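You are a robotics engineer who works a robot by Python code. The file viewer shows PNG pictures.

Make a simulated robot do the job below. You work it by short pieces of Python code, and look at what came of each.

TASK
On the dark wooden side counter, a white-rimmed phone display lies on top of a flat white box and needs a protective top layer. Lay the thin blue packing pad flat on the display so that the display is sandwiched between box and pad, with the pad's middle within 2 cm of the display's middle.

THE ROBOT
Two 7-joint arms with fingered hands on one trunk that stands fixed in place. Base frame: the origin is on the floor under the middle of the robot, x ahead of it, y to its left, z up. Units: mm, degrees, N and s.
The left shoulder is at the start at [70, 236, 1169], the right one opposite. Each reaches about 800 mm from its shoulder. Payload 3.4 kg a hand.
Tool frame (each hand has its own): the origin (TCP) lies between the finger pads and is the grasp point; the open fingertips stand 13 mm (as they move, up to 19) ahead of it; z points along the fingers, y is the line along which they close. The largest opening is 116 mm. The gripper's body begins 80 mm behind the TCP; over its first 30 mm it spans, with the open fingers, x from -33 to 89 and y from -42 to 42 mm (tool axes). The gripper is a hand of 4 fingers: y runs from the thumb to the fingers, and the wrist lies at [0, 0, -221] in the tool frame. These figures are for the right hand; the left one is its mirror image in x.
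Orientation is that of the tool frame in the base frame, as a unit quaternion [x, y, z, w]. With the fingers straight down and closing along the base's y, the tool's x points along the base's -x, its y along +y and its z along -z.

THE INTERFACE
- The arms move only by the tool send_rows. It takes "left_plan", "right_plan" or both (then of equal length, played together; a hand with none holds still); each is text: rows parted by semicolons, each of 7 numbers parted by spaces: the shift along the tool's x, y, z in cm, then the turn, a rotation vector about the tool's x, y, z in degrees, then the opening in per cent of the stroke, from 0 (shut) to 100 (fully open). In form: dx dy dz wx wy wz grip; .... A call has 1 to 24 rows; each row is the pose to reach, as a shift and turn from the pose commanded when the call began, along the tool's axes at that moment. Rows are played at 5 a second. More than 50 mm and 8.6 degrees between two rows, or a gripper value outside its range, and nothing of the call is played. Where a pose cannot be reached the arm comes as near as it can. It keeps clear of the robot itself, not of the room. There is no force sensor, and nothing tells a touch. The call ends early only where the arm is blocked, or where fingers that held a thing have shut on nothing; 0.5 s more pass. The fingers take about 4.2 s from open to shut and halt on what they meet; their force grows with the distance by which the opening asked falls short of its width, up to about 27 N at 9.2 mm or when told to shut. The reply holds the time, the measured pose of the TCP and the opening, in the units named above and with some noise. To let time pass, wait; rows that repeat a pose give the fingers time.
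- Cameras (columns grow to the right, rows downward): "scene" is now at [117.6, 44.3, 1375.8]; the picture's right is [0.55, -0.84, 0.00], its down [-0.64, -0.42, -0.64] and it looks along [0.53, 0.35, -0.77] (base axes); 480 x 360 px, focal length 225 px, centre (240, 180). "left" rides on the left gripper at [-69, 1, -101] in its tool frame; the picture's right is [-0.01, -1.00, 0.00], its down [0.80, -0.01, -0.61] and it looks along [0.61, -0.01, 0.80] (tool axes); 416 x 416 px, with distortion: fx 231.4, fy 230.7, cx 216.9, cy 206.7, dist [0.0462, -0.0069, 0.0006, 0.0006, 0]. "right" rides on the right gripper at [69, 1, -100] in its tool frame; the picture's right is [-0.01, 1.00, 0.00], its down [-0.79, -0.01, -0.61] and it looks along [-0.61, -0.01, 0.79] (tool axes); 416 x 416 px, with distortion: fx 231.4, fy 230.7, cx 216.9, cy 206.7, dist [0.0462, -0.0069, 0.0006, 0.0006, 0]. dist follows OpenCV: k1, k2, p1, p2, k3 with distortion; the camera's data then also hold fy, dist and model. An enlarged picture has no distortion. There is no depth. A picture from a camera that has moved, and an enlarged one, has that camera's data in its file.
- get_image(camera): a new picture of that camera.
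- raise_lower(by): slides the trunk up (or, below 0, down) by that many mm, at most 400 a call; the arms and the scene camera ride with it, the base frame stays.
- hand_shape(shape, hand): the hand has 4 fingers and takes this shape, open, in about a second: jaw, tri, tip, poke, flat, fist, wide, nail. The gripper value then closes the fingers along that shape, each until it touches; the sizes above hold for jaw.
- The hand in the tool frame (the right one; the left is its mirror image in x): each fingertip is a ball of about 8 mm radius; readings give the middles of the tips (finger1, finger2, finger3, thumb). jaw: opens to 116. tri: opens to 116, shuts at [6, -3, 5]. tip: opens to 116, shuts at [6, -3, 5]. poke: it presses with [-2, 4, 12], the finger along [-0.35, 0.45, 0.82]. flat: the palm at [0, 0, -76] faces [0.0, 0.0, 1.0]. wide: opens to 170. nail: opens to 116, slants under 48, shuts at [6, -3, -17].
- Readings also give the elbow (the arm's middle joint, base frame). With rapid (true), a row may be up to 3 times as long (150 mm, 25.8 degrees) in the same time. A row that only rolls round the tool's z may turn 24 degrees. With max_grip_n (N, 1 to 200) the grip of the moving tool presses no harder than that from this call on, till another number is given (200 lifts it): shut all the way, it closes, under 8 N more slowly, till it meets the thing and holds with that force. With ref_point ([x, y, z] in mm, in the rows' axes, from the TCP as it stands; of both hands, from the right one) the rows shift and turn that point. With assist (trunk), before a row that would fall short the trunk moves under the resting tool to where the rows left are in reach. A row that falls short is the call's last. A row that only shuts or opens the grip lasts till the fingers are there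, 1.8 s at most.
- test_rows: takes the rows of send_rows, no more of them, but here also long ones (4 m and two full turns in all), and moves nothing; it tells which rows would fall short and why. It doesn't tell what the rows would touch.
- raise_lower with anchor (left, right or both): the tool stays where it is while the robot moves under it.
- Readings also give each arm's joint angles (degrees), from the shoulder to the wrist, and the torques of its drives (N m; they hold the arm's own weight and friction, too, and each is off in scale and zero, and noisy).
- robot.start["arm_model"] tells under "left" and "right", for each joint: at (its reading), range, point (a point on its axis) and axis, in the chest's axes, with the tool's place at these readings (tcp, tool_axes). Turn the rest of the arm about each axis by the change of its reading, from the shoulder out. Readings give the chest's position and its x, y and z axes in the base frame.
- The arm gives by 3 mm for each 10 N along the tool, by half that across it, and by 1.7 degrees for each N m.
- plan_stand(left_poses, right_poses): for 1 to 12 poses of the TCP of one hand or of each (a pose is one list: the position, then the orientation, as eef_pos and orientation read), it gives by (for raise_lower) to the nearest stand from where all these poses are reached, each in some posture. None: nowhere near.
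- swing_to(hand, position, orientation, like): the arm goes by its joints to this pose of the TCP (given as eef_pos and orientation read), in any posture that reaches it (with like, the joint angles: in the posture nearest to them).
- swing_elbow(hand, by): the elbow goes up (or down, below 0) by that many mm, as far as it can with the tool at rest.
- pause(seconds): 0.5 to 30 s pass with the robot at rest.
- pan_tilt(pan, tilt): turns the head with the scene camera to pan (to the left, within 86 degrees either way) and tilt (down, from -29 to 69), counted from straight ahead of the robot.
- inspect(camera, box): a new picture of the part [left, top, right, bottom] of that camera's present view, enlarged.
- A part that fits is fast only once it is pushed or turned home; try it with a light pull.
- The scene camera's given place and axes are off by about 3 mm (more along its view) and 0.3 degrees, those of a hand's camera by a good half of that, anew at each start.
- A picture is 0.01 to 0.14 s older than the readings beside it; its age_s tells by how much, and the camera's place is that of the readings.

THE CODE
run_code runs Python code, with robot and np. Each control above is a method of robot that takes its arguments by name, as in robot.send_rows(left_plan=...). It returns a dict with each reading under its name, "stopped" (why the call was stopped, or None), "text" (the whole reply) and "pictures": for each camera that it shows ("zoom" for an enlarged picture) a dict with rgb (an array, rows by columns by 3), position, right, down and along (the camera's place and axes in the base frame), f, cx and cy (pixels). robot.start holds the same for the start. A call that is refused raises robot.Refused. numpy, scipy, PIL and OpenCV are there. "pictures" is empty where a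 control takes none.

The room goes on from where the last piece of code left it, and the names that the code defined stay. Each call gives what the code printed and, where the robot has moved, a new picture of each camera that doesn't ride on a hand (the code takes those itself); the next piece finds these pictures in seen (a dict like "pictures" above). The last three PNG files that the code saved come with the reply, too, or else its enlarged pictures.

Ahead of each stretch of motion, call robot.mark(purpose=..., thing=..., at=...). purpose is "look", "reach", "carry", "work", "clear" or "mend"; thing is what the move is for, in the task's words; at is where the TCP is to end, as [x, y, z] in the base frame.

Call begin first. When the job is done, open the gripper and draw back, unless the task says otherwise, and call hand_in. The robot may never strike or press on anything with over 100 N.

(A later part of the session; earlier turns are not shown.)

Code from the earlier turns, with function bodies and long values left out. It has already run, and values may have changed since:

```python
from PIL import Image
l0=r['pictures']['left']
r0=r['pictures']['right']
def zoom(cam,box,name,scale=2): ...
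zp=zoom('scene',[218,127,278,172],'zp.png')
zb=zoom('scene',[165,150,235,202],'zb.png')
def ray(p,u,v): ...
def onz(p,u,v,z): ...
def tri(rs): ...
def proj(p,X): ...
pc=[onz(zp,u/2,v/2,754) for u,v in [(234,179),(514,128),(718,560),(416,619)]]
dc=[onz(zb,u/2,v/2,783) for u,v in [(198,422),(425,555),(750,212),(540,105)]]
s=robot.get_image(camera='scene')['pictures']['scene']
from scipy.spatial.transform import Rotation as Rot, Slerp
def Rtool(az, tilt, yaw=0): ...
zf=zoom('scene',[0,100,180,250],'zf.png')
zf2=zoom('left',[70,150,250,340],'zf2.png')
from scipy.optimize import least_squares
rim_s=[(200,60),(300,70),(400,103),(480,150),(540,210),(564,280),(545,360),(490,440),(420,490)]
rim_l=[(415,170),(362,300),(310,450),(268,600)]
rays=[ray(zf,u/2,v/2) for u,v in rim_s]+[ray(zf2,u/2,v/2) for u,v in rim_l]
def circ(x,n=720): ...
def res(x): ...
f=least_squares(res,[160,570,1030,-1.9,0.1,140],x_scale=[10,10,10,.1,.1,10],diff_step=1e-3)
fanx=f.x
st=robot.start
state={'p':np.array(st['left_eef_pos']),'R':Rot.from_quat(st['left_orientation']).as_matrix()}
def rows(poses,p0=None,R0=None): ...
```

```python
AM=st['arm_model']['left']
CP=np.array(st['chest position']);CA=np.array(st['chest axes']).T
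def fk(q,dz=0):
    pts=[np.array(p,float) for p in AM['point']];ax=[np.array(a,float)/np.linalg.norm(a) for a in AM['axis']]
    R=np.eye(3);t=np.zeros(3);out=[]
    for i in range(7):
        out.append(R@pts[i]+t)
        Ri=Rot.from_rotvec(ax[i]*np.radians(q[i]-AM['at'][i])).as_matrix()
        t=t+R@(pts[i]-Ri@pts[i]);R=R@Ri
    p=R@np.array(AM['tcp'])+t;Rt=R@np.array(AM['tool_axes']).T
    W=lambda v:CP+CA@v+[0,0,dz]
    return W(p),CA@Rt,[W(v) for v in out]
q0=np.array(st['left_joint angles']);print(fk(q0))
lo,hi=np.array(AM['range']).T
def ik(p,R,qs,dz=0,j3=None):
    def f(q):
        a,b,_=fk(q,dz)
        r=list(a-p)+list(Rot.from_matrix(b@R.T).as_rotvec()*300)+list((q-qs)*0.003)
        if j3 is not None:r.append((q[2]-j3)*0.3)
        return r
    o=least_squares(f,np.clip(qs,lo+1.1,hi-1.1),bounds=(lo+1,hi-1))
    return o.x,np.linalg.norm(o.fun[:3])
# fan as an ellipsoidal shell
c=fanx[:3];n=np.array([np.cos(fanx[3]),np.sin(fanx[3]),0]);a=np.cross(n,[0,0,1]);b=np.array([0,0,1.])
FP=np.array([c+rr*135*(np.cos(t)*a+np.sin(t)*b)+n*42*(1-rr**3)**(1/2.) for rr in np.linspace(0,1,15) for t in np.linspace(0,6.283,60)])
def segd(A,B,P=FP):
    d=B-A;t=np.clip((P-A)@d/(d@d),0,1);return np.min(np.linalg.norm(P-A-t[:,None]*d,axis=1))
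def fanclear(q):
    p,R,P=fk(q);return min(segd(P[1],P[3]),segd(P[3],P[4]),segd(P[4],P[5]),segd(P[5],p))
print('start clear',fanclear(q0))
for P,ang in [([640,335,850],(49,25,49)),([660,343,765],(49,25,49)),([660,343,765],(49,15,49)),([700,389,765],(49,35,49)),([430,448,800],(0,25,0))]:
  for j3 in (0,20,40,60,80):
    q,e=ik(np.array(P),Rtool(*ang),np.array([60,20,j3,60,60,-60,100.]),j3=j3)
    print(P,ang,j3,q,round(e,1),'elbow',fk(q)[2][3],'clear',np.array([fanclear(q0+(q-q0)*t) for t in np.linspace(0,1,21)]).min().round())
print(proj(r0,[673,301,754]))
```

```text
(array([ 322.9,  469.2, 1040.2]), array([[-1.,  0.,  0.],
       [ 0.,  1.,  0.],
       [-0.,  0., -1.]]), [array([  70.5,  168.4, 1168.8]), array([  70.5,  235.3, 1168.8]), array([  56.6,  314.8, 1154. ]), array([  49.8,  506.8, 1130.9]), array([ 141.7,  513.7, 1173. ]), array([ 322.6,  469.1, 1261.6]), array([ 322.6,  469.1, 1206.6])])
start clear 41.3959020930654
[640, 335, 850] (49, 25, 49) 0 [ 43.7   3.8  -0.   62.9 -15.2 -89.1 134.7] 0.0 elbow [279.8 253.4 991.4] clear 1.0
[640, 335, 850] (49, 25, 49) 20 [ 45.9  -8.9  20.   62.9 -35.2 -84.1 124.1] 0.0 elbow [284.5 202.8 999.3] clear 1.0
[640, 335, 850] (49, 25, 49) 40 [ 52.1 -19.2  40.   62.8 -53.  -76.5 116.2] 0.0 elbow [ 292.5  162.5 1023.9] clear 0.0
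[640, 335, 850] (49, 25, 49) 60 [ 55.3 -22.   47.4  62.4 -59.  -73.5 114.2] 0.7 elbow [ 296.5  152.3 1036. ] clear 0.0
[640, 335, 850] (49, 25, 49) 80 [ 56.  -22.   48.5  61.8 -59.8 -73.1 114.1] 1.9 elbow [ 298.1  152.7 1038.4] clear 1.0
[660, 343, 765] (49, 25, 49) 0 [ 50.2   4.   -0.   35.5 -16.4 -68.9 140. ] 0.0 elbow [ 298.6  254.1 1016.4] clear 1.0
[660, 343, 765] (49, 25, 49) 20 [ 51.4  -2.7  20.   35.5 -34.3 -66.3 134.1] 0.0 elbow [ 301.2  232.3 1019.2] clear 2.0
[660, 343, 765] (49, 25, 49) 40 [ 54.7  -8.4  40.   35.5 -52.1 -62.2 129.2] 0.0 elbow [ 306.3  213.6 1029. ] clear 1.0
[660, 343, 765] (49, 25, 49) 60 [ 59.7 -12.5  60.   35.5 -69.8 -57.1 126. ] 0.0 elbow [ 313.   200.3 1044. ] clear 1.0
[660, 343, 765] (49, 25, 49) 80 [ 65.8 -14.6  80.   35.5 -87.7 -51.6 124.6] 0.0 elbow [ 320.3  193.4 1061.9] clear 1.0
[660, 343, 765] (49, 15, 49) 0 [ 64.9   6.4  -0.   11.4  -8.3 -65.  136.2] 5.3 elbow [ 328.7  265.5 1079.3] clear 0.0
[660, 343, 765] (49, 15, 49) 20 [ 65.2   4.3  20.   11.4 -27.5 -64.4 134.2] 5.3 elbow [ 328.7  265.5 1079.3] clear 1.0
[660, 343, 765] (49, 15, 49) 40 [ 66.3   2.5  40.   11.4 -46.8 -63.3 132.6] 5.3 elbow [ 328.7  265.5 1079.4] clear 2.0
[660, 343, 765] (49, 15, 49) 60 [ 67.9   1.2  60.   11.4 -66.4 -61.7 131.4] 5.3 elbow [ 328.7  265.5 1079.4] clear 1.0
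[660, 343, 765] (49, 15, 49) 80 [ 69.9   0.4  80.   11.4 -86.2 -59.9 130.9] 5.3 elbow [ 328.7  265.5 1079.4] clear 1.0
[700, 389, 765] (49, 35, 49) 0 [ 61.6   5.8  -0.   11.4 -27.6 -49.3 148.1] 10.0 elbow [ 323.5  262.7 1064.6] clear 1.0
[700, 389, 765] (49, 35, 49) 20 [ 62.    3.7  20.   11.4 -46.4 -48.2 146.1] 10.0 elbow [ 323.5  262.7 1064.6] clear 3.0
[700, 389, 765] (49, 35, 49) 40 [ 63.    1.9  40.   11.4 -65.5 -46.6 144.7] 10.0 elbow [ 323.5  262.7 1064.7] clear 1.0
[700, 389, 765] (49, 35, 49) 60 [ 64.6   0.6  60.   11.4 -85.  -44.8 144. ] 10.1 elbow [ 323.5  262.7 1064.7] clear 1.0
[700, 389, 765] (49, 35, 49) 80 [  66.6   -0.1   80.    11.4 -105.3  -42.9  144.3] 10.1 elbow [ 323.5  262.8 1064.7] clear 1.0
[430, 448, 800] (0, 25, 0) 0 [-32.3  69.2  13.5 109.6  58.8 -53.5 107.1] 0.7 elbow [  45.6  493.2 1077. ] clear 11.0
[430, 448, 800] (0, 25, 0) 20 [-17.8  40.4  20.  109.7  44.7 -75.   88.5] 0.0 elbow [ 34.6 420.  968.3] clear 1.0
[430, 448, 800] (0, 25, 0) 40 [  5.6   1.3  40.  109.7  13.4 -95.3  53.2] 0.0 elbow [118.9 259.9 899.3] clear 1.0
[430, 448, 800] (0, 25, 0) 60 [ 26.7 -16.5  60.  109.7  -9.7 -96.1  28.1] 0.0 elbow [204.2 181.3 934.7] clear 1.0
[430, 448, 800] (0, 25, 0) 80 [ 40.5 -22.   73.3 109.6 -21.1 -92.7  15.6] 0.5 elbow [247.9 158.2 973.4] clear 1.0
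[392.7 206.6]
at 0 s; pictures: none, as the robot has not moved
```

```python
def clear2(q):
    p,R,P=fk(q)
    hp=[p+R@np.array(v) for v in ([-80,0,-101],[19,66,5],[-19,66,5],[0,70,-60],[0,-70,-60])]
    dh=min(np.min(np.linalg.norm(FP-h,axis=1)) for h in hp)-25
    return np.array([segd(P[1],P[3])-45,segd(P[3],P[4])-35,segd(P[4],P[5])-35,segd(P[5],p)-55,dh])
print(clear2(q0))
ts=np.linspace(0,1,11)
out=[]
for P in ([480,330,950],[520,330,930],[560,330,900],[520,280,930],[560,290,900],[600,310,880],[480,380,950]):
  for ang in [(49,25,49),(35,35,35),(20,25,20),(49,40,49)]:
    for j3 in (10,30,50,70):
      q,e=ik(np.array(P),Rtool(*ang),np.array([30,10,j3,100,0,-90,100.]),j3=j3)
      if e>0.3 or q[1]<-18: continue
      cl=np.array([clear2(q0+(q-q0)*t).min() for t in ts])
      out.append((cl[1:].min(),P,ang,q,cl))
out.sort(key=lambda x:-x[0])
for o in out[:25]: print(o[1],o[2],o[3],o[4].round())
print(robot.test_rows(left_plan=rows([([480,330,950],Rtool(35,35,35),50)])))
```

```text
[21.2  6.4  6.4  0.7 -2. ]
[560, 330, 900] (20, 25, 20) [  26.9    1.2   10.   101.    -7.8 -102.8   96.4] [ -2. -26. -28. -33. -32. -33.  -9.  36.  90. 148. 205.]
[600, 310, 880] (20, 25, 20) [ 32.2  -2.7  10.   89.  -12.4 -95.4  97.4] [ -2. -25. -31. -33. -33. -32. -15.  42. 106. 171. 225.]
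[600, 310, 880] (49, 25, 49) [ 37.3  -8.5  10.   81.  -30.  -96.5 125. ] [ -2. -26. -33. -33. -32. -32.  -4.  63. 135. 204. 243.]
[560, 290, 900] (20, 25, 20) [  27.1   -8.3   10.   102.1  -17.3 -102.1   94.6] [ -2. -29. -30. -33. -33. -33.   4.  57. 121. 185. 246.]
[560, 330, 900] (49, 25, 49) [  31.7   -6.9   10.    94.6  -28.3 -103.4  120.1] [ -2. -29. -31. -32. -33. -32.  -3.  55. 120. 178. 233.]
[600, 310, 880] (49, 40, 49) [ 28.5 -16.5  10.   88.7 -45.2 -81.7 125.5] [ -2. -25. -33. -32. -32. -31.   6.  75. 155. 221. 260.]
[560, 330, 900] (35, 35, 35) [ 22.2  -9.   10.  105.4 -26.3 -92.  106.5] [ -2. -27. -28. -34. -34. -33.   0.  53. 115. 177. 229.]
[600, 310, 880] (35, 35, 35) [ 27.4 -11.1  10.   93.2 -29.4 -85.5 110.4] [ -2. -25. -34. -33. -34. -33.   0.  61. 133. 203. 253.]
[520, 330, 930] (49, 25, 49) [  28.6   -8.7   10.   106.8  -31.  -110.8  114.9] [ -2. -32. -31. -32. -34. -29.   5.  57. 100. 148. 200.]
[560, 290, 900] (49, 25, 49) [  31.7  -15.    10.    94.7  -36.3 -101.9  120.3] [ -2. -31. -35. -33. -33. -32.  10.  74. 147. 202. 258.]
[480, 380, 950] (35, 35, 35) [  13.7   10.5   10.   125.6   -6.6 -108.8  110.9] [ -2. -23. -33. -35. -31. -17.   8.  30.  56.  91. 129.]
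[520, 330, 930] (20, 25, 20) [  23.9    2.3   10.   112.6   -6.5 -111.6   95.8] [ -2. -27. -36. -36. -34. -22.   5.  44.  91. 143. 195.]
[480, 380, 950] (49, 25, 49) [  28.1   -8.4   18.4  115.7  -32.1 -114.   103. ] [ -2. -32. -33. -32. -38. -39. -16.  25.  52.  91. 135.]
[560, 330, 900] (49, 40, 49) [ 22.9 -16.5  10.  102.  -43.4 -86.3 118.8] [ -2. -28. -31. -33. -37. -40.   2.  65. 132. 181. 235.]
[480, 380, 950] (49, 40, 49) [  15.5   -6.2   10.   124.1  -32.8 -101.4  110.9] [ -2. -29. -37. -41. -44. -30.   2.  29.  59.  97. 137.]
[520, 330, 930] (35, 35, 35) [ 19.3 -11.2  10.  117.1 -28.1 -99.  101.6] [ -2. -29. -36. -39. -45. -30.   8.  56. 104. 148. 194.]
[520, 280, 930] (20, 25, 20) [  24.5  -13.4   10.   113.9  -22.9 -109.3   89.8] [ -2. -32. -39. -41. -46. -28.  13.  64. 124. 178. 229.]
[480, 330, 950] (49, 25, 49) [  26.4  -15.    12.5  117.5  -38.6 -114.   106.1] [ -2. -35. -37. -40. -47. -37.   3.  37.  79. 125. 171.]
[480, 330, 950] (35, 35, 35) [  16.1  -13.7   10.   127.3  -30.3 -104.1   96.8] [ -2. -31. -43. -49. -47. -22.  12.  46.  84. 125. 164.]
{'stopped': None, 'text': 'left hand would fall short: row 1 (row 1: joint 1, 7 at its end (1 is at the shoulder); short by 32.0 mm and 7.0 degrees; another posture of the arm reaches the last pose; with assist the robot looks for a place from which the rows are in reach)\nleft fingertips at the last pose, as now bent (base frame): [[456.0, 394.0, 959.0], [431.0, 376.0, 937.0], [506.0, 268.0, 937.0], [532.0, 285.0, 958.0]]', 'left hand would fall short': 'row 1 (row 1: joint 1, 7 at its end (1 is at the shoulder); short by 32.0 mm and 7.0 degrees; another posture of the arm reaches the last pose; with assist the robot looks for a place from which the rows are in reach)', 'left fingertips at the last pose, as now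 bent (base frame)': [[456.0, 394.0, 959.0], [431.0, 376.0, 937.0], [506.0, 268.0, 937.0], [532.0, 285.0, 958.0]], 'pictures': {}}
at 0 s; pictures: scene
```

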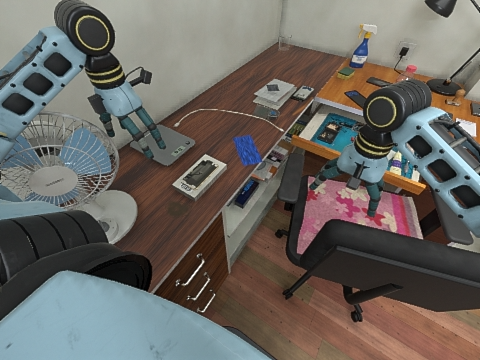

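```python
from scipy.optimize import minimize
# faster FK
_pts=[np.array(p,float) for p in AM['point']];_ax=[np.array(a,float)/np.linalg.norm(a) for a in AM['axis']]
_K=[np.array([[0,-a[2],a[1]],[a[2],0,-a[0]],[-a[1],a[0],0]]) for a in _ax];_K2=[k@k for k in _K]
_TA=np.array(AM['tool_axes']).T;_T=np.array(AM['tcp'])
def fk(q,dz=0):
    R=np.eye(3);t=np.zeros(3);out=[]
    for i in range(7):
        out.append(R@_pts[i]+t);th=np.radians(q[i]-AM['at'][i])
        Ri=np.eye(3)+np.sin(th)*_K[i]+(1-np.cos(th))*_K2[i]
        t=t+R@(_pts[i]-Ri@_pts[i]);R=R@Ri
    o=CP+[0,0,dz]
    return o+CA@(R@_T+t),CA@R@_TA,np.array(out)@CA.T+o
RP=np.array([[502,12,z] for z in range(966,1200,20)]+[[502,78,966],[502,70,1020],[433,13,1067]])
def other(q):
    p,R,P=fk(q)
    return min(segd(P[4],P[5],RP),segd(P[5],p,RP))-110
qg,e=ik(np.array([615,315,860]),Rtool(49,25,49),np.array([40,0,10,70,-25,-90,130.]),j3=10)
print(qg,e)
ts=np.linspace(0,1,11)
def evalp(q1,verbose=False):
    Q=[q0+(q1-q0)*t for t in ts]+[q1+(qg-q1)*t for t in ts[1:]]
    F=[fk(q) for q in Q]
    L=sum(np.linalg.norm(F[i+1][0]-F[i][0])+0.5*np.linalg.norm(F[i+1][2][5]-F[i][2][5])+100*np.linalg.norm(F[i+1][1]-F[i][1]) for i in range(20))
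    pen=0
    for i,q in enumerate(Q):
        c=clear2(q);need=np.minimum(clear2_0+i*8,35)
        pen+=np.sum(np.maximum(0,need-c)**2)+max(0,50-other(q))**2+max(0,855-F[i][0][2])**2
        if verbose:print(i,F[i][0].round(),F[i][1][:,2].round(2),'el',F[i][2][3].round(),'wr',F[i][2][5].round(),c.round(),round(other(q)))
    return L+pen
clear2_0=clear2(q0)
best=None
for seed in ([-35,30,60,120,50,-110,80],[-45,50,60,110,70,-100,90],[-20,20,40,115,20,-100,90]):
    o=minimize(evalp,np.array(seed,float),bounds=list(zip(lo+4,hi-4)),method='L-BFGS-B',options={'maxiter':40,'eps':0.05})
    print(o.fun,o.x)
    if best is None or o.fun<best.fun:best=o
evalp(best.x,True)
```

```text
[ 38.9  -6.7  10.   74.2 -28.3 -92.1 127.3] 2.8368081306754115e-05
3169.3660318730936 [141.3 131.9 -77.7 135.9 124.9 -93.8 118.9]
3169.553520979178 [141.1 131.9 -77.7 135.9 125.3 -93.9 122.7]
3169.388102303295 [141.4 131.9 -78.  135.6 125.1 -94.1 120.5]
0 [ 323.  469. 1040.] [ 0.  0. -1.] el [  50.  507. 1131.] wr [ 323.  469. 1262.] [21.  6.  6.  1. -2.] 327
1 [ 354.  428. 1071.] [ 0.1 -0.  -1. ] el [  78.  509. 1145.] wr [ 333.  428. 1292.] [10. 16. 25. 55. 35.] 280
2 [ 368.  398. 1106.] [ 0.2  0.  -1. ] el [  93.  509. 1170.] wr [ 329.  393. 1324.] [16. 25. 56. 94. 75.] 254
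3 [ 368.  382. 1138.] [ 0.2  0.1 -1. ] el [  91.  508. 1198.] wr [ 313.  367. 1352.] [ 35.  45.  88. 117. 100.] 249
4 [ 358.  378. 1166.] [ 0.3  0.1 -0.9] el [  73.  505. 1221.] wr [ 289.  355. 1375.] [ 62.  72. 114. 124. 108.] 260
5 [ 340.  384. 1186.] [ 0.4  0.1 -0.9] el [  42.  501. 1232.] wr [ 259.  357. 1390.] [ 86.  96. 133. 121. 103.] 281
6 [ 317.  394. 1197.] [ 0.4  0.1 -0.9] el [   5.  496. 1225.] wr [ 224.  371. 1397.] [104. 114. 141. 110.  89.] 303
7 [ 295.  402. 1200.] [ 0.5  0.  -0.9] el [ -29.  490. 1200.] wr [ 187.  393. 1393.] [114. 123. 139.  97.  71.] 320
8 [ 279.  401. 1196.] [ 0.6 -0.1 -0.8] el [ -51.  482. 1157.] wr [ 152.  419. 1376.] [114. 121. 125.  90.  55.] 326
9 [ 272.  389. 1191.] [ 0.7 -0.2 -0.7] el [ -55.  471. 1103.] wr [ 125.  444. 1347.] [107. 103. 103.  95.  57.] 318
10 [ 274.  364. 1193.] [ 0.7 -0.4 -0.5] el [ -35.  458. 1046.] wr [ 114.  462. 1312.] [ 95.  76.  76. 106.  69.] 295
11 [ 315.  415. 1229.] [ 0.8 -0.1 -0.6] el [ -15.  489. 1108.] wr [ 143.  448. 1365.] [ 67.  74.  79. 115.  81.] 335
12 [ 364.  441. 1281.] [ 0.8  0.1 -0.6] el [  27.  507. 1159.] wr [ 183.  424. 1408.] [ 47.  57.  92. 160. 143.] 350
13 [ 420.  440. 1331.] [ 0.9  0.2 -0.5] el [  84.  509. 1193.] wr [ 230.  396. 1436.] [ 34.  44. 109. 227. 221.] 350
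14 [ 479.  425. 1366.] [ 0.9  0.2 -0.4] el [ 148.  497. 1204.] wr [ 281.  369. 1448.] [ 29.  39. 122. 283. 288.] 340
15 [ 537.  407. 1373.] [ 0.9  0.3 -0.3] el [ 211.  471. 1193.] wr [ 335.  348. 1443.] [ 34.  44. 134. 316. 327.] 322
16 [ 594.  396. 1346.] [ 0.9  0.3 -0.3] el [ 262.  433. 1161.] wr [ 394.  334. 1417.] [ 52.  62. 146. 327. 342.] 293
17 [ 644.  391. 1277.] [ 0.9  0.3 -0.4] el [ 295.  385. 1115.] wr [ 454.  323. 1368.] [ 84.  94. 160. 325. 335.] 249
18 [ 674.  383. 1164.] [ 0.8  0.3 -0.6] el [ 306.  330. 1062.] wr [ 508.  310. 1290.] [129. 139. 181. 317. 316.] 194
19 [ 670.  361. 1017.] [ 0.6  0.3 -0.8] el [ 294.  270. 1013.] wr [ 546.  286. 1185.] [184. 194. 215. 312. 296.] 122
20 [615. 315. 860.] [ 0.3  0.3 -0.9] el [263. 208. 975.] wr [ 554.  244. 1061.] [237. 254. 263. 319. 293.] 55
at 0 s; pictures: none, as the robot has not moved
```

```python
from scipy.optimize import differential_evolution
import time
FP=np.array([c+rr*135*(np.cos(t)*a+np.sin(t)*b)+n*42*(1-rr**3)**(1/2.) for rr in (0,.2,.4,.55,.7,.8,.9,.96,1) for t in np.linspace(0,6.283,40)])
def segd(A,B,P=None):
    P=FP if P is None else P
    d=B-A;V=P-A;t=np.clip(V@d/(d@d),0,1);V=V-t[:,None]*d;return np.sqrt((V*V).sum(1).min())
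clear2_0=clear2(q0)
t0=time.time()
o=differential_evolution(evalp,[(-62,30),(-10,70),(0,110),(90,140),(-20,110),(-113,-50),(20,150)],popsize=6,maxiter=45,seed=1,polish=False)
print(o.fun,o.x,time.time()-t0)
evalp(o.x,True)
```

```text
6728.635193290021 [ 19.7   1.6   1.  140.   25.5 -56.9 104.7] 15.14992356300354
0 [ 323.  469. 1040.] [ 0.  0. -1.] el [  50.  507. 1131.] wr [ 323.  469. 1262.] [22.  7.  8. -2. -3.] 327
1 [ 336.  475. 1014.] [ 0.1 -0.  -1. ] el [  35.  499. 1098.] wr [ 307.  480. 1233.] [27. -4. -4.  1.  6.] 323
2 [355. 471. 990.] [ 0.3 -0.  -1. ] el [  27.  486. 1063.] wr [ 298.  481. 1204.] [36. -2. -7.  8. 20.] 311
3 [381. 457. 972.] [ 0.4 -0.1 -0.9] el [  28.  468. 1028.] wr [ 295.  473. 1176.] [50.  6. -2. 17. 32.] 288
4 [413. 432. 964.] [ 0.5 -0.1 -0.8] el [ 36. 445. 995.] wr [ 297.  455. 1152.] [66. 24. 11. 28. 56.] 255
5 [448. 398. 970.] [ 0.7 -0.1 -0.8] el [ 52. 419. 965.] wr [ 305.  430. 1135.] [85. 46. 33. 45. 94.] 214
6 [485. 355. 992.] [ 0.8 -0.2 -0.6] el [ 74. 389. 941.] wr [ 315.  397. 1128.] [107.  72.  62.  74. 141.] 169
7 [ 516.  307. 1033.] [ 0.9 -0.2 -0.4] el [101. 355. 923.] wr [ 324.  360. 1130.] [131. 103.  97. 111. 193.] 128
8 [ 536.  257. 1091.] [ 0.9 -0.3 -0.2] el [130. 319. 914.] wr [ 331.  320. 1144.] [158. 139. 136. 153. 246.] 93
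9 [ 540.  209. 1165.] [ 0.9 -0.3 -0. ] el [161. 282. 913.] wr [ 331.  280. 1166.] [188. 177. 177. 196. 298.] 90
10 [ 523.  165. 1249.] [ 0.9 -0.3  0.2] el [190. 243. 921.] wr [ 322.  241. 1196.] [219. 218. 218. 239. 346.] 57
11 [ 564.  187. 1211.] [ 1.  -0.3  0.1] el [198. 240. 925.] wr [ 352.  245. 1188.] [221. 219. 219. 240. 341.] 76
12 [ 598.  208. 1169.] [ 1.  -0.2 -0. ] el [206. 236. 930.] wr [ 381.  249. 1179.] [222. 221. 221. 244. 336.] 101
13 [ 624.  229. 1126.] [ 1.  -0.1 -0.2] el [214. 233. 934.] wr [ 408.  253. 1168.] [224. 224. 224. 248. 331.] 101
14 [ 643.  248. 1081.] [ 0.9 -0.  -0.3] el [222. 229. 939.] wr [ 434.  255. 1156.] [226. 228. 228. 255. 326.] 100
15 [ 653.  266. 1037.] [ 0.9  0.  -0.5] el [229. 226. 944.] wr [ 459.  257. 1143.] [228. 232. 233. 263. 321.] 100
16 [657. 281. 995.] [ 0.8  0.1 -0.6] el [236. 222. 950.] wr [ 482.  258. 1128.] [230. 237. 237. 273. 316.] 93
17 [654. 293. 955.] [ 0.7  0.2 -0.7] el [244. 219. 956.] wr [ 503.  257. 1112.] [232. 241. 243. 283. 311.] 83
18 [645. 303. 918.] [ 0.6  0.2 -0.8] el [250. 215. 962.] wr [ 522.  254. 1095.] [234. 246. 249. 295. 305.] 73
19 [632. 310. 887.] [ 0.4  0.3 -0.9] el [257. 212. 968.] wr [ 539.  250. 1078.] [236. 250. 256. 308. 299.] 64
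20 [615. 315. 860.] [ 0.3  0.3 -0.9] el [263. 208. 975.] wr [ 554.  244. 1061.] [238. 254. 263. 319. 293.] 55
at 0 s; pictures: none, as the robot has not moved
```

```python
ts=np.linspace(0,1,16)
out=[]
for P in ([480,330,950],[520,330,930],[560,330,900],[520,280,930],[560,290,900],[600,310,880],[615,315,860],[480,380,950],[450,300,900],[560,330,1000],[600,320,950]):
  for ang in [(49,25,49),(35,35,35),(20,25,20),(49,40,49),(0,30,10)]:
    for j3 in (-20,-40,-60,-80,-100,-120):
      q,e=ik(np.array(P),Rtool(*ang),np.array([30-j3*0.6,30,j3,90,-j3*0.7,-90,130.]),j3=j3)
      if e>0.3 or q[1]<-18 or q[6]>168: continue
      cl=np.array([clear2(q0+(q-q0)*t).min() for t in ts])
      out.append((cl[1:].min(),P,ang,q,cl))
out.sort(key=lambda x:-x[0])
for o in out[:40]: print(o[1],o[2],o[3].round(),o[4][:10].round())
```

```text
[480, 380, 950] (0, 30, 10) [ 13.  93. -20. 121.  72. -58. 137.] [-3.  5.  4.  3.  4.  5.  6.  5.  6.  7.]
[480, 380, 950] (0, 30, 10) [ 34.  92. -40. 121.  71. -59. 136.] [-3.  4.  2.  2.  3.  4.  2.  2.  3.  4.]
[480, 380, 950] (0, 30, 10) [ 55.  91. -60. 122.  71. -60. 136.] [-3.  3.  2.  2.  3.  1. -0.  0.  0.  2.]
[480, 380, 950] (0, 30, 10) [ 75.  91. -80. 122.  70. -60. 136.] [-3.  3.  1.  2.  1. -1. -1. -2. -1.  1.]
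[480, 380, 950] (0, 30, 10) [  95.   91. -100.  122.   70.  -60.  136.] [-3.  2.  1.  1. -1. -2. -3. -3. -1.  1.]
[480, 380, 950] (0, 30, 10) [ 115.   91. -120.  122.   70.  -61.  136.] [-3.  2.  1.  1. -2. -3. -5. -3. -0.  2.]
[480, 330, 950] (0, 30, 10) [ 56.  85. -60. 126.  64. -66. 145.] [-3.  3.  1.  1.  0.  1. -2. -3. -4. -5.]
[480, 330, 950] (0, 30, 10) [ 75.  85. -80. 126.  65. -65. 146.] [-3.  2.  0.  0.  0. -2. -4. -5. -6. -6.]
[480, 330, 950] (0, 30, 10) [ 37.  83. -40. 126.  63. -68. 144.] [-3.  3.  1.  1.  0.  0.  1. -1. -3. -4.]
[450, 300, 900] (0, 30, 10) [ 45.  84. -60. 132.  52. -63. 156.] [-3.  3.  1.  1.  1.  2. -1. -3. -4. -5.]
[480, 330, 950] (0, 30, 10) [  95.   85. -100.  126.   66.  -63.  147.] [-3.  2.  0. -0. -1. -4. -5. -7. -7. -6.]
[480, 380, 950] (35, 35, 35) [ 20.  67. -20. 126.  39. -93. 161.] [-3. -1. -2. -4. -6. -6. -7. -5. -4. -0.]
[450, 300, 900] (0, 30, 10) [  8.  76. -20. 132.  49. -70. 149.] [-3.  1.  0. -0. -2. -2. -0.  1.  2.  0.]
[450, 300, 900] (0, 30, 10) [ 64.  85. -80. 132.  52. -62. 157.] [-3.  2.  1.  0.  1. -1. -4. -5. -6. -7.]
[480, 380, 950] (20, 25, 20) [ 58.  82. -60. 120.  65. -77. 148.] [-3.  2. -1. -1. -2. -2. -3. -5. -6. -7.]
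[480, 380, 950] (20, 25, 20) [ 77.  83. -80. 120.  66. -75. 149.] [-3.  2. -1. -2. -2. -3. -5. -6. -7. -7.]
[450, 300, 900] (0, 30, 10) [ 26.  82. -40. 132.  51. -65. 154.] [-3.  2.  1.  1.  0.  1.  2.  0. -2. -4.]
[450, 300, 900] (0, 30, 10) [  84.   85. -100.  132.   53.  -60.  158.] [-3.  2.  1. -0.  0. -4. -5. -7. -8. -7.]
[480, 330, 950] (0, 30, 10) [ 114.   85. -120.  126.   66.  -62.  147.] [-3.  1. -0. -1. -3. -5. -8. -7. -8. -7.]
[480, 380, 950] (20, 25, 20) [  96.   83. -100.  120.   67.  -73.  150.] [-3.  1. -1. -2. -2. -5. -7. -8. -7. -8.]
[450, 300, 900] (20, 25, 20) [ 14.  56. -20. 129.  39. -96. 150.] [-3. -1. -4. -7. -8. -7. -6. -3.  3.  8.]
[450, 300, 900] (0, 30, 10) [ 103.   84. -120.  132.   53.  -59.  160.] [-3.  1.  0. -0. -3. -6. -8. -9. -8. -9.]
[480, 380, 950] (20, 25, 20) [ 115.   82. -120.  120.   69.  -71.  151.] [-3.  0. -2. -3. -4. -6. -9. -9. -9. -8.]
[450, 300, 900] (20, 25, 20) [ 31.  69. -40. 129.  48. -87. 160.] [-3. -1. -2. -5. -5. -5. -4. -1. -2. -3.]
[480, 380, 950] (20, 25, 20) [ 40.  80. -40. 120.  63. -80. 147.] [-3.  1. -1. -2. -3. -3. -4. -3. -5. -6.]
[480, 330, 950] (0, 30, 10) [ 19.  78. -20. 126.  61. -73. 141.] [-3.  1.  1. -1. -1. -2. -2. -1. -1. -2.]
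[480, 330, 950] (35, 35, 35) [  22.   50.  -20.  127.   26. -106.  157.] [ -3.  -5.  -4.  -8. -10.  -8.  -7.  -2.   3.   9.]
[480, 330, 950] (20, 25, 20) [ 26.  59. -20. 123.  49. -98. 145.] [ -3.  -1.  -3.  -7.  -9.  -9. -10.  -7.  -5.  -2.]
[450, 300, 900] (35, 35, 35) [   9.   42.  -20.  132.   13. -106.  157.] [ -3.  -8. -10.  -9.  -7.  -5.  -4.  -1.  12.  25.]
[480, 380, 950] (49, 40, 49) [  21.   52.  -20.  124.   19. -108.  165.] [ -3.  -6.  -7.  -9. -11. -10.  -9.  -6.  -0.   5.]
[480, 380, 950] (20, 25, 20) [ 23.  73. -20. 120.  58. -86. 143.] [-3. -0. -1. -4. -5. -7. -8. -7. -7. -5.]
[480, 330, 950] (20, 25, 20) [  96.   77. -100.  123.   66.  -76.  160.] [ -3.   0.  -2.  -4.  -4.  -6.  -8. -10. -12. -12.]
[520, 280, 930] (0, 30, 10) [ 55.  69. -60. 119.  56. -73. 149.] [ -3.   0.  -5.  -8. -10.  -9.  -8.  -6.  -7.  -8.]
[520, 330, 930] (0, 30, 10) [ 73.  77. -80. 116.  63. -63. 144.] [ -3.   0.  -4.  -6.  -7.  -7.  -6.  -7.  -9. -10.]
[560, 330, 1000] (0, 30, 10) [ 102.   71. -100.  107.   76.  -66.  140.] [ -3.  -2.  -7. -10. -11. -10.  -9. -11. -12. -12.]
[520, 330, 930] (0, 30, 10) [  91.   77. -100.  116.   65.  -60.  146.] [ -3.  -1.  -4.  -6.  -7.  -6.  -7. -10. -11. -12.]
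[480, 330, 950] (20, 25, 20) [ 77.  77. -80. 123.  63. -80. 158.] [ -3.   1.  -2.  -4.  -4.  -3.  -6.  -8. -10. -11.]
[450, 300, 900] (20, 25, 20) [ 49.  74. -60. 129.  51. -82. 164.] [-3. -1. -2. -4. -4. -3. -2. -3. -6. -8.]
[520, 280, 930] (20, 25, 20) [ 75.  63. -80. 114.  59. -82. 162.] [ -3.  -2.  -7. -12. -12. -12.  -9.  -6.  -8.  -9.]
[560, 330, 1000] (0, 30, 10) [ 119.   69. -120.  107.   80.  -61.  141.] [ -3.  -3.  -8. -11. -11.  -8. -11. -12. -11. -11.]
at 0 s; pictures: none, as the robot has not moved
```

```python
def clear2(q,dz=0):
    p,R,P=fk(q,dz)
    hp=[p+R@np.array(v) for v in ([-80,0,-101],[19,66,5],[-19,66,5],[0,70,-60],[0,-70,-60])]
    dh=min(np.min(np.linalg.norm(FP-h,axis=1)) for h in hp)-20
    return np.array([segd(P[1],P[3])-45,segd(P[3],P[4])-35,segd(P[4],P[5])-35,segd(P[5],p)-45,dh])
for dz in (80,120,150):
  for P in ([615,315,860+dz],[600,310,820+dz]):
    for j3 in (-20,-40,-60,-80,-100):
      q,e=ik(np.array(P),Rtool(49,25,49),np.array([30-j3*0.6,30,j3,90,-j3*0.7,-90,130.]),dz=dz,j3=j3)
      cl=np.array([clear2(q0+(q-q0)*t,dz).min() for t in ts])
      print(dz,P,q.round(),round(e,1),cl[:12].round())
print([clear2(q0,d).round() for d in range(0,160,20)])
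ts=np.linspace(0,1,11)
qg,e=ik(np.array([615,315,860]),Rtool(49,25,49),np.array([50,20,-30,70,10,-90,140.]),j3=-30);print(qg)
clear2_0=clear2(q0)
o=differential_evolution(evalp,[(-62,160),(0,120),(-140,110),(90,140),(-20,130),(-113,-40),(60,165)],popsize=8,maxiter=80,seed=2,polish=False)
print(o.fun,o.x)
evalp(o.x,True)
```

```text
80 [615, 315, 940] [ 41.  17. -20.  74.   5. -97. 148.] 0.0 [ 20.  12.   1.   0.  -6. -20. -27. -27. -17.   2.  27.  55.]
80 [615, 315, 940] [ 48.  29. -40.  74.  24. -93. 161.] 0.0 [ 20.  16.   7.   6.  -3. -15. -20. -18. -10.   5.  23.  45.]
80 [615, 315, 940] [ 59.  36. -60.  74.  39. -88. 170.] 0.0 [ 20.  15.  14.  12.  -1. -12. -15. -12.  -3.  11.  27.  37.]
80 [615, 315, 940] [ 62.  37. -65.  74.  42. -86. 171.] 0.7 [ 20.  14.  12.   9.  -1. -12. -14. -10.  -2.  13.  28.  35.]
80 [615, 315, 940] [ 63.  38. -66.  73.  43. -86. 171.] 1.6 [ 20.  14.  11.   8.  -1. -12. -14. -10.  -1.  14.  28.  35.]
80 [600, 310, 900] [ 35.  17. -20.  76.   3. -93. 150.] 0.0 [ 20.  11.   0.  -1.  -6. -21. -28. -28. -18.   1.  26.  54.]
80 [600, 310, 900] [ 43.  29. -40.  76.  22. -90. 163.] 0.0 [ 20.  15.   6.   5.  -3. -16. -21. -19.  -9.   5.  22.  43.]
80 [600, 310, 900] [ 52.  36. -57.  76.  34. -86. 171.] 0.1 [ 20.  15.  12.  13.  -2. -13. -16. -13.  -5.   7.  25.  39.]
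80 [600, 310, 900] [ 53.  36. -58.  75.  35. -86. 171.] 0.8 [ 20.  15.  12.  13.  -2. -13. -16. -13.  -5.   7.  25.  38.]
80 [600, 310, 900] [ 53.  36. -59.  75.  36. -85. 171.] 1.4 [ 20.  15.  13.  12.  -2. -13. -16. -13.  -4.   8.  25.  38.]
120 [615, 315, 980] [ 41.  17. -20.  74.   5. -97. 148.] 0.0 [42. 32. 17. 10. 11.  7. -5. -8. -3. 12. 34. 60.]
120 [615, 315, 980] [ 48.  29. -40.  74.  24. -93. 161.] 0.0 [42. 30. 23. 16. 17. 12.  2. -1.  4. 16. 33. 54.]
120 [615, 315, 980] [ 59.  36. -60.  74.  39. -88. 170.] 0.0 [42. 28. 19. 14. 11. 13.  8.  6. 12. 24. 38. 46.]
120 [615, 315, 980] [ 62.  37. -65.  74.  42. -86. 171.] 0.7 [42. 28. 18. 12. 10. 16.  9.  9. 15. 26. 37. 45.]
120 [615, 315, 980] [ 63.  38. -66.  73.  43. -86. 171.] 1.6 [42. 28. 18. 12. 11. 16. 10.  9. 15. 27. 37. 45.]
120 [600, 310, 940] [ 35.  17. -20.  76.   3. -93. 150.] 0.0 [ 42.  31.  15.   7.   8.   6.  -7. -11.  -5.  11.  33.  58.]
120 [600, 310, 940] [ 43.  29. -40.  76.  22. -90. 163.] 0.0 [42. 29. 22. 14. 14. 11.  1. -2.  3. 14. 30. 50.]
120 [600, 310, 940] [ 52.  36. -57.  76.  34. -86. 171.] 0.1 [42. 28. 19. 14. 12. 10.  5.  3.  9. 20. 35. 45.]
120 [600, 310, 940] [ 53.  36. -58.  75.  35. -86. 171.] 0.8 [42. 28. 19. 14. 12. 10.  5.  3.  9. 20. 35. 45.]
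120 [600, 310, 940] [ 53.  36. -59.  75.  36. -85. 171.] 1.4 [42. 28. 18. 14. 11. 10.  5.  3.  9. 20. 35. 45.]
150 [615, 315, 1010] [ 41.  17. -20.  74.   5. -97. 148.] 0.0 [63. 49. 34. 22. 19. 20. 16.  9. 11. 23. 42. 67.]
150 [615, 315, 1010] [ 48.  29. -40.  74.  24. -93. 161.] 0.0 [63. 47. 36. 29. 26. 21. 18. 18. 19. 28. 44. 63.]
150 [615, 315, 1010] [ 59.  36. -60.  74.  39. -88. 170.] 0.0 [63. 47. 32. 21. 15. 15. 26. 26. 29. 39. 48. 57.]
150 [615, 315, 1010] [ 62.  37. -65.  74.  42. -86. 171.] 0.7 [63. 46. 31. 21. 15. 18. 31. 28. 32. 41. 48. 58.]
150 [615, 315, 1010] [ 63.  38. -66.  73.  43. -86. 171.] 1.6 [63. 46. 31. 21. 16. 19. 31. 28. 32. 42. 48. 58.]
150 [600, 310, 970] [ 35.  17. -20.  76.   3. -93. 150.] 0.0 [63. 48. 32. 19. 15. 16. 15.  7.  8. 21. 40. 63.]
150 [600, 310, 970] [ 43.  29. -40.  76.  22. -90. 163.] 0.0 [63. 47. 34. 27. 22. 20. 16. 15. 16. 25. 39. 59.]
150 [600, 310, 970] [ 52.  36. -57.  76.  34. -86. 171.] 0.1 [63. 46. 30. 20. 14. 12. 19. 22. 24. 33. 46. 54.]
150 [600, 310, 970] [ 53.  36. -58.  75.  35. -86. 171.] 0.8 [63. 46. 30. 20. 14. 12. 20. 22. 25. 33. 46. 54.]
150 [600, 310, 970] [ 53.  36. -59.  75.  36. -85. 171.] 1.4 [63. 46. 30. 20. 14. 12. 21. 22. 25. 34. 47. 54.]
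[array([22.,  7.,  8.,  8.,  2.]), array([29., 21., 22., 11.,  3.]), array([40., 36., 38., 17.,  6.]), array([52., 52., 56., 23., 12.]), array([64., 68., 75., 32., 20.]), array([78., 85., 94., 41., 30.]), array([ 94., 102., 112.,  53.,  42.]), array([111., 119., 131.,  64.,  56.])]
[ 44.2  23.5 -30.   74.2  14.8 -95.5 154.9]
3154.904928471173 [ 156.4  119.8  -85.   137.3  112.8 -112.2  131.9]
0 [ 323.  469. 1040.] [ 0.  0. -1.] el [  50.  507. 1131.] wr [ 323.  469. 1262.] [22.  7.  8.  8.  2.] 327
1 [ 349.  434. 1071.] [ 0.1  0.  -1. ] el [  77.  509. 1139.] wr [ 330.  432. 1291.] [10. 14. 22. 56. 31.] 288
2 [ 361.  409. 1106.] [ 0.2  0.1 -1. ] el [  93.  509. 1159.] wr [ 324.  398. 1324.] [10. 20. 47. 90. 66.] 267
3 [ 360.  397. 1140.] [ 0.2  0.1 -1. ] el [  94.  509. 1182.] wr [ 307.  373. 1353.] [ 22.  32.  76. 111.  88.] 266
4 [ 349.  395. 1169.] [ 0.3  0.2 -0.9] el [  82.  508. 1201.] wr [ 282.  359. 1377.] [ 41.  51.  99. 118.  98.] 279
5 [ 330.  401. 1190.] [ 0.4  0.2 -0.9] el [  59.  507. 1210.] wr [ 252.  356. 1392.] [ 59.  69. 116. 116.  96.] 300
6 [ 308.  409. 1203.] [ 0.4  0.2 -0.9] el [  32.  505. 1205.] wr [ 219.  363. 1400.] [ 71.  81. 122. 107.  84.] 321
7 [ 287.  416. 1205.] [ 0.5  0.2 -0.9] el [   8.  503. 1184.] wr [ 186.  378. 1398.] [ 75.  85. 118.  96.  68.] 337
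8 [ 272.  416. 1199.] [ 0.5  0.1 -0.8] el [  -5.  499. 1150.] wr [ 156.  396. 1387.] [ 69.  79. 104.  88.  52.] 342
9 [ 267.  405. 1191.] [ 0.6 -0.  -0.8] el [  -1.  494. 1108.] wr [ 135.  412. 1369.] [56. 65. 82. 92. 51.] 333
10 [ 271.  380. 1187.] [ 0.7 -0.2 -0.7] el [  24.  487. 1068.] wr [ 125.  423. 1348.] [ 38.  47.  57. 111.  68.] 309
11 [ 302.  416. 1213.] [ 0.7 -0.  -0.8] el [  28.  502. 1116.] wr [ 156.  419. 1380.] [ 34.  44.  70. 107.  65.] 334
12 [ 343.  439. 1239.] [ 0.7  0.1 -0.8] el [  49.  509. 1158.] wr [ 198.  409. 1405.] [ 32.  42.  85. 130.  94.] 348
13 [ 392.  447. 1258.] [ 0.7  0.2 -0.7] el [  84.  509. 1190.] wr [ 249.  394. 1418.] [ 33.  43.  99. 167. 136.] 345
14 [ 449.  443. 1263.] [ 0.6  0.3 -0.7] el [ 128.  502. 1205.] wr [ 306.  376. 1418.] [ 31.  41. 110. 210. 179.] 329
15 [ 507.  430. 1248.] [ 0.6  0.3 -0.7] el [ 175.  487. 1203.] wr [ 366.  356. 1402.] [ 30.  40. 117. 250. 217.] 301
16 [ 561.  411. 1212.] [ 0.6  0.3 -0.7] el [ 219.  466. 1184.] wr [ 424.  335. 1368.] [ 33.  43. 123. 281. 248.] 263
17 [ 606.  389. 1153.] [ 0.6  0.3 -0.7] el [ 254.  439. 1149.] wr [ 476.  314. 1316.] [ 40.  50. 126. 301. 269.] 219
18 [ 635.  366. 1072.] [ 0.5  0.3 -0.8] el [ 275.  407. 1104.] wr [ 519.  293. 1246.] [ 57.  67. 134. 314. 279.] 177
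19 [640. 342. 972.] [ 0.4  0.3 -0.8] el [ 280.  371. 1053.] wr [ 547.  270. 1160.] [ 84.  94. 148. 322. 288.] 136
20 [615. 315. 860.] [ 0.3  0.3 -0.9] el [ 267.  331. 1002.] wr [ 554.  244. 1061.] [121. 131. 173. 329. 298.] 76
at 0 s; pictures: none, as the robot has not moved
```

```python
qg,e=ik(np.array([615,315,860]),Rtool(49,25,49),np.array([50,20,-10,70,10,-90,140.]),j3=-10);print(qg)
def evalp(q1,verbose=False):
    Q=[q0+(q1-q0)*t for t in ts]+[q1+(qg-q1)*t for t in ts[1:]]
    F=[fk(q) for q in Q]
    L=sum(np.linalg.norm(F[i+1][0]-F[i][0])+0.5*np.linalg.norm(F[i+1][2][5]-F[i][2][5])+100*np.linalg.norm(F[i+1][1]-F[i][1]) for i in range(20))
    pen=0
    for i,q in enumerate(Q):
        c=clear2(q);need=np.minimum(clear2_0+i*7,35)
        pen+=np.sum(np.maximum(0,need-c)**2)+max(0,50-other(q))**2+max(0,855-F[i][0][2])**2
        if verbose:print(i,F[i][0].round(),F[i][1][:,2].round(2),'el',F[i][2][3].round(),'wr',F[i][2][5].round(),c.round(),round(other(q)))
    return L+pen
o=differential_evolution(evalp,[(-60,50),(-15,70),(-70,30),(100,139),(-30,110),(-113,-50),(60,165)],popsize=8,maxiter=80,seed=2,polish=False)
print(o.fun,o.x)
evalp(o.x,True)
```

```text
[ 38.9   9.4 -10.   74.2  -6.2 -96.5 141.3]
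6106.12294762348 [ 19.1   5.3 -12.1 139.   -6.3 -51.3 109.9]
0 [ 323.  469. 1040.] [ 0.  0. -1.] el [  50.  507. 1131.] wr [ 323.  469. 1262.] [22.  7.  8.  8.  2.] 327
1 [ 339.  484. 1008.] [ 0.1  0.  -1. ] el [  36.  499. 1099.] wr [ 311.  478. 1228.] [26. -5. -6.  8. 19.] 329
2 [360. 488. 979.] [ 0.2  0.1 -1. ] el [  29.  487. 1065.] wr [ 306.  476. 1194.] [35. -4. -8. 15. 36.] 324
3 [388. 480. 957.] [ 0.4  0.1 -0.9] el [  30.  470. 1031.] wr [ 305.  464. 1162.] [47.  7. -1. 26. 45.] 308
4 [422. 460. 945.] [ 0.5  0.1 -0.9] el [ 38. 448. 998.] wr [ 310.  442. 1135.] [62. 26. 15. 44. 66.] 281
5 [461. 427. 948.] [ 0.6  0.1 -0.8] el [ 53. 423. 969.] wr [ 319.  410. 1117.] [ 80.  48.  41.  71. 101.] 242
6 [501. 383. 970.] [ 0.8  0.1 -0.6] el [ 75. 394. 944.] wr [ 330.  371. 1109.] [101.  76.  73. 107. 146.] 195
7 [ 535.  331. 1012.] [ 0.9  0.  -0.5] el [100. 362. 927.] wr [ 338.  326. 1113.] [124. 109. 109. 151. 197.] 149
8 [ 557.  274. 1075.] [ 1.  -0.  -0.2] el [129. 328. 917.] wr [ 342.  279. 1128.] [150. 148. 148. 198. 251.] 105
9 [ 559.  216. 1155.] [ 1.  -0.1  0. ] el [158. 292. 914.] wr [ 338.  233. 1153.] [179. 186. 188. 247. 304.] 92
10 [ 534.  162. 1246.] [ 0.9 -0.1  0.3] el [186. 255. 920.] wr [ 323.  189. 1184.] [209. 219. 230. 293. 355.] 53
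11 [ 572.  169. 1204.] [ 1.  -0.1  0.1] el [195. 257. 924.] wr [ 353.  189. 1176.] [206. 216. 228. 298. 358.] 53
12 [ 602.  179. 1161.] [ 1.  -0.1 -0. ] el [203. 259. 929.] wr [ 381.  189. 1166.] [202. 212. 227. 303. 360.] 62
13 [ 627.  192. 1117.] [ 1.   0.  -0.2] el [211. 261. 934.] wr [ 409.  192. 1156.] [198. 208. 225. 308. 359.] 59
14 [ 644.  207. 1073.] [ 0.9  0.1 -0.3] el [219. 263. 939.] wr [ 434.  195. 1144.] [195. 205. 224. 313. 357.] 52
15 [ 654.  224. 1030.] [ 0.9  0.1 -0.5] el [227. 265. 945.] wr [ 459.  200. 1132.] [192. 202. 223. 317. 352.] 50
16 [658. 242. 989.] [ 0.8  0.2 -0.6] el [234. 267. 950.] wr [ 482.  207. 1119.] [189. 199. 221. 321. 345.] 52
17 [655. 261. 951.] [ 0.7  0.2 -0.7] el [242. 269. 956.] wr [ 503.  215. 1105.] [186. 196. 219. 324. 336.] 55
18 [647. 280. 917.] [ 0.6  0.2 -0.8] el [249. 271. 963.] wr [ 522.  224. 1090.] [184. 194. 217. 327. 325.] 58
19 [633. 298. 886.] [ 0.4  0.3 -0.9] el [256. 273. 969.] wr [ 539.  234. 1076.] [181. 191. 215. 329. 312.] 64
20 [615. 315. 860.] [ 0.3  0.3 -0.9] el [262. 275. 976.] wr [ 554.  244. 1061.] [178. 188. 213. 329. 298.] 72
at 0 s; pictures: none, as the robot has not moved
```

```python
ts=np.linspace(0,1,16)
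for dz in (160,180,200):
  for P in ([655,338,885+dz],[640,322,900+dz]):
    for j3 in (-20,-30,-40,-50):
      q,e=ik(np.array(P),Rtool(49,25,49),np.array([30-j3*0.6,30,j3,90,-j3*0.7,-90,130.]),dz=dz,j3=j3)
      cl=np.array([clear2(q0+(q-q0)*t,dz).min() for t in ts])
      T=np.array([fk(q0+(q-q0)*t,dz)[0] for t in ts])
      dev=max(segd(T[0],T[-1],T[i:i+1]) for i in range(16))
      print(dz,P,q.round(),round(e,1),cl[:12].round(),'dev',round(dev),'sink',round(min(T[0,2],T[-1,2])-T[:,2].min()),'low',clear2(q,0).min().round())
print(T.round())
```

```text
160 [655, 338, 1045] [ 52.  16. -20.  59.   5. -92. 144.] 0.0 [71. 59. 45. 37. 36. 34. 16.  8. 10. 23. 45. 76.] dev 184 sink 81 low 156.0
160 [655, 338, 1045] [ 54.  21. -30.  59.  15. -91. 149.] 0.0 [71. 57. 45. 36. 35. 36. 20. 12. 14. 26. 48. 75.] dev 168 sink 76 low 137.0
160 [655, 338, 1045] [ 58.  25. -40.  59.  24. -90. 154.] 0.0 [71. 56. 46. 38. 36. 35. 23. 16. 19. 31. 52. 75.] dev 154 sink 71 low 123.0
160 [655, 338, 1045] [ 62.  28. -50.  59.  32. -87. 158.] 0.0 [71. 54. 42. 35. 30. 28. 25. 20. 24. 37. 57. 73.] dev 142 sink 69 low 113.0
160 [640, 322, 1060] [ 49.  16. -20.  67.   5. -98. 146.] 0.0 [71. 57. 42. 33. 30. 32. 20. 13. 16. 28. 49. 78.] dev 178 sink 82 low 154.0
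160 [640, 322, 1060] [ 52.  22. -30.  67.  15. -97. 151.] 0.0 [71. 56. 44. 34. 31. 34. 25. 18. 20. 31. 52. 76.] dev 162 sink 74 low 132.0
160 [640, 322, 1060] [ 56.  27. -40.  67.  25. -95. 157.] 0.0 [71. 55. 44. 36. 32. 29. 27. 22. 25. 36. 55. 71.] dev 147 sink 68 low 115.0
160 [640, 322, 1060] [ 60.  31. -50.  67.  33. -92. 161.] 0.0 [71. 54. 41. 32. 27. 23. 27. 27. 30. 43. 57. 69.] dev 134 sink 64 low 103.0
180 [655, 338, 1065] [ 52.  16. -20.  59.   5. -92. 144.] 0.0 [87. 73. 58. 48. 43. 44. 32. 21. 23. 34. 55. 84.] dev 184 sink 81 low 156.0
180 [655, 338, 1065] [ 54.  21. -30.  59.  15. -91. 149.] 0.0 [87. 71. 58. 48. 43. 44. 37. 26. 27. 38. 58. 84.] dev 168 sink 76 low 137.0
180 [655, 338, 1065] [ 58.  25. -40.  59.  24. -90. 154.] 0.0 [87. 70. 56. 46. 41. 37. 36. 32. 33. 44. 62. 83.] dev 154 sink 71 low 123.0
180 [655, 338, 1065] [ 62.  28. -50.  59.  32. -87. 158.] 0.0 [87. 68. 53. 42. 35. 31. 35. 36. 38. 50. 67. 81.] dev 142 sink 69 low 113.0
180 [640, 322, 1080] [ 49.  16. -20.  67.   5. -98. 146.] 0.0 [87. 72. 56. 44. 37. 37. 37. 26. 28. 39. 59. 86.] dev 178 sink 82 low 154.0
180 [640, 322, 1080] [ 52.  22. -30.  67.  15. -97. 151.] 0.0 [87. 71. 57. 46. 39. 39. 34. 32. 32. 43. 62. 84.] dev 162 sink 74 low 132.0
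180 [640, 322, 1080] [ 56.  27. -40.  67.  25. -95. 157.] 0.0 [87. 69. 54. 44. 36. 31. 29. 37. 39. 48. 65. 80.] dev 147 sink 68 low 115.0
180 [640, 322, 1080] [ 60.  31. -50.  67.  33. -92. 161.] 0.0 [87. 68. 52. 40. 31. 27. 30. 44. 45. 54. 66. 78.] dev 134 sink 64 low 103.0
200 [655, 338, 1085] [ 52.  16. -20.  59.   5. -92. 144.] 0.0 [103.  88.  72.  60.  53.  52.  51.  37.  35.  45.  65.  93.] dev 184 sink 81 low 156.0
200 [655, 338, 1085] [ 54.  21. -30.  59.  15. -91. 149.] 0.0 [103.  86.  72.  59.  52.  48.  45.  43.  41.  50.  69.  94.] dev 168 sink 76 low 137.0
200 [655, 338, 1085] [ 58.  25. -40.  59.  24. -90. 154.] 0.0 [103.  85.  69.  56.  47.  41.  39.  45.  47.  57.  74.  92.] dev 154 sink 71 low 123.0
200 [655, 338, 1085] [ 62.  28. -50.  59.  32. -87. 158.] 0.0 [103.  84.  66.  52.  42.  36.  37.  50.  54.  63.  79.  92.] dev 142 sink 69 low 113.0
200 [640, 322, 1100] [ 49.  16. -20.  67.   5. -98. 146.] 0.0 [103.  87.  70.  56.  48.  44.  45.  40.  40.  50.  69.  96.] dev 178 sink 82 low 154.0
200 [640, 322, 1100] [ 52.  22. -30.  67.  15. -97. 151.] 0.0 [103.  86.  70.  57.  48.  41.  36.  37.  46.  55.  73.  93.] dev 162 sink 74 low 132.0
200 [640, 322, 1100] [ 56.  27. -40.  67.  25. -95. 157.] 0.0 [103.  85.  68.  53.  43.  36.  33.  40.  54.  62.  77.  89.] dev 147 sink 68 low 115.0
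200 [640, 322, 1100] [ 60.  31. -50.  67.  33. -92. 161.] 0.0 [103.  84.  66.  51.  40.  34.  36.  48.  60.  68.  77.  89.] dev 134 sink 64 low 103.0
[[ 323.  469. 1240.]
 [ 329.  486. 1221.]
 [ 337.  498. 1198.]
 [ 347.  504. 1173.]
 [ 360.  505. 1146.]
 [ 376.  501. 1120.]
 [ 394.  490. 1096.]
 [ 416.  475. 1074.]
 [ 440.  457. 1057.]
 [ 466.  436. 1044.]
 [ 494.  413. 1037.]
 [ 522.  391. 1036.]
 [ 551.  370. 1041.]
 [ 581.  351. 1053.]
 [ 610.  335. 1073.]
 [ 640.  322. 1100.]]
at 0 s; pictures: none, as the robot has not moved
```

```python
dz=200
for P in ([655,338,800+dz],[640,325,820+dz],[620,320,830+dz],[600,320,850+dz],[570,320,860+dz]):
  for ang in [(49,25,49),(49,20,49),(35,20,35)]:
    for j3 in (-35,-50):
      q,e=ik(np.array(P),Rtool(*ang),np.array([30-j3*0.6,30,j3,90,-j3*0.7,-90,130.]),dz=dz,j3=j3)
      cl=np.array([clear2(q0+(q-q0)*t,dz).min() for t in ts])
      T=np.array([fk(q0+(q-q0)*t,dz)[0] for t in ts])
      dev=max(segd(T[0],T[-1],T[i:i+1]) for i in range(16))
      print(P,ang,q.round(),round(e,1),cl.min().round(),'dev',round(dev),'sink',round(min(T[0,2],T[-1,2])-T[:,2].min()),'low',clear2(q,0).min().round())
```

```text
[655, 338, 1000] (49, 25, 49) [ 52.  19. -35.  48.  16. -78. 152.] 0.0 28.0 dev 176 sink 56 low 147.0
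[655, 338, 1000] (49, 25, 49) [ 56.  23. -50.  48.  28. -76. 158.] 0.0 30.0 dev 156 sink 55 low 132.0
[655, 338, 1000] (49, 20, 49) [ 56.  18. -35.  41.  21. -78. 149.] 0.0 26.0 dev 173 sink 58 low 154.0
[655, 338, 1000] (49, 20, 49) [ 59.  22. -50.  41.  34. -76. 153.] 0.0 30.0 dev 154 sink 58 low 142.0
[655, 338, 1000] (35, 20, 35) [ 52.  22. -35.  48.  26. -76. 135.] 0.0 29.0 dev 159 sink 44 low 132.0
[655, 338, 1000] (35, 20, 35) [ 57.  27. -50.  48.  38. -73. 140.] 0.0 36.0 dev 138 sink 44 low 118.0
[640, 325, 1020] (49, 25, 49) [ 48.  22. -35.  60.  17. -85. 155.] 0.0 34.0 dev 166 sink 51 low 132.0
[640, 325, 1020] (49, 25, 49) [ 54.  27. -50.  60.  29. -82. 161.] 0.0 27.0 dev 144 sink 47 low 113.0
[640, 325, 1020] (49, 20, 49) [ 52.  21. -35.  54.  22. -85. 152.] 0.0 34.0 dev 161 sink 50 low 135.0
[640, 325, 1020] (49, 20, 49) [ 57.  26. -50.  54.  34. -82. 158.] 0.0 28.0 dev 140 sink 47 low 119.0
[640, 325, 1020] (35, 20, 35) [ 49.  25. -35.  60.  27. -83. 139.] 0.0 38.0 dev 148 sink 39 low 117.0
[640, 325, 1020] (35, 20, 35) [ 55.  31. -50.  60.  38. -79. 145.] 0.0 38.0 dev 127 sink 35 low 99.0
[620, 320, 1030] (49, 25, 49) [ 45.  25. -35.  69.  18. -89. 157.] 0.0 27.0 dev 153 sink 42 low 116.0
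[620, 320, 1030] (49, 25, 49) [ 52.  31. -50.  69.  30. -86. 165.] 0.0 25.0 dev 131 sink 36 low 94.0
[620, 320, 1030] (49, 20, 49) [ 48.  25. -35.  65.  23. -90. 155.] 0.0 28.0 dev 148 sink 41 low 117.0
[620, 320, 1030] (49, 20, 49) [ 54.  31. -50.  65.  36. -86. 161.] 0.0 26.0 dev 126 sink 35 low 97.0
[620, 320, 1030] (35, 20, 35) [ 45.  29. -35.  70.  28. -87. 142.] 0.0 39.0 dev 136 sink 31 low 100.0
[620, 320, 1030] (35, 20, 35) [ 52.  35. -50.  70.  39. -82. 149.] 0.0 38.0 dev 114 sink 26 low 78.0
[600, 320, 1050] (49, 25, 49) [ 43.  29. -35.  79.  20. -95. 159.] 0.0 24.0 dev 138 sink 36 low 98.0
[600, 320, 1050] (49, 25, 49) [ 51.  36. -50.  79.  32. -91. 167.] 0.0 27.0 dev 116 sink 29 low 73.0
[600, 320, 1050] (49, 20, 49) [ 45.  29. -35.  75.  26. -95. 158.] 0.0 24.0 dev 133 sink 34 low 98.0
[600, 320, 1050] (49, 20, 49) [ 53.  36. -50.  75.  38. -91. 165.] 0.0 29.0 dev 111 sink 28 low 75.0
[600, 320, 1050] (35, 20, 35) [ 43.  33. -35.  79.  31. -91. 145.] 0.0 36.0 dev 121 sink 25 low 81.0
[600, 320, 1050] (35, 20, 35) [ 51.  40. -50.  79.  42. -86. 152.] 0.0 41.0 dev 99 sink 19 low 59.0
[570, 320, 1060] (49, 25, 49) [ 39.  34. -35.  89.  23. -99. 163.] 0.0 22.0 dev 121 sink 26 low 77.0
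[570, 320, 1060] (49, 25, 49) [ 48.  42. -50.  89.  35. -94. 171.] 0.0 31.0 dev 98 sink 19 low 51.0
[570, 320, 1060] (49, 20, 49) [ 42.  35. -35.  86.  29. -99. 161.] 0.0 23.0 dev 115 sink 24 low 75.0
[570, 320, 1060] (49, 20, 49) [ 50.  42. -50.  86.  41. -94. 169.] 0.0 33.0 dev 93 sink 17 low 51.0
[570, 320, 1060] (35, 20, 35) [ 40.  39. -35.  89.  34. -94. 149.] 0.0 37.0 dev 103 sink 15 low 59.0
[570, 320, 1060] (35, 20, 35) [ 49.  46. -50.  89.  44. -89. 156.] 0.0 45.0 dev 82 sink 9 low 36.0
at 0 s; pictures: none, as the robot has not moved
```

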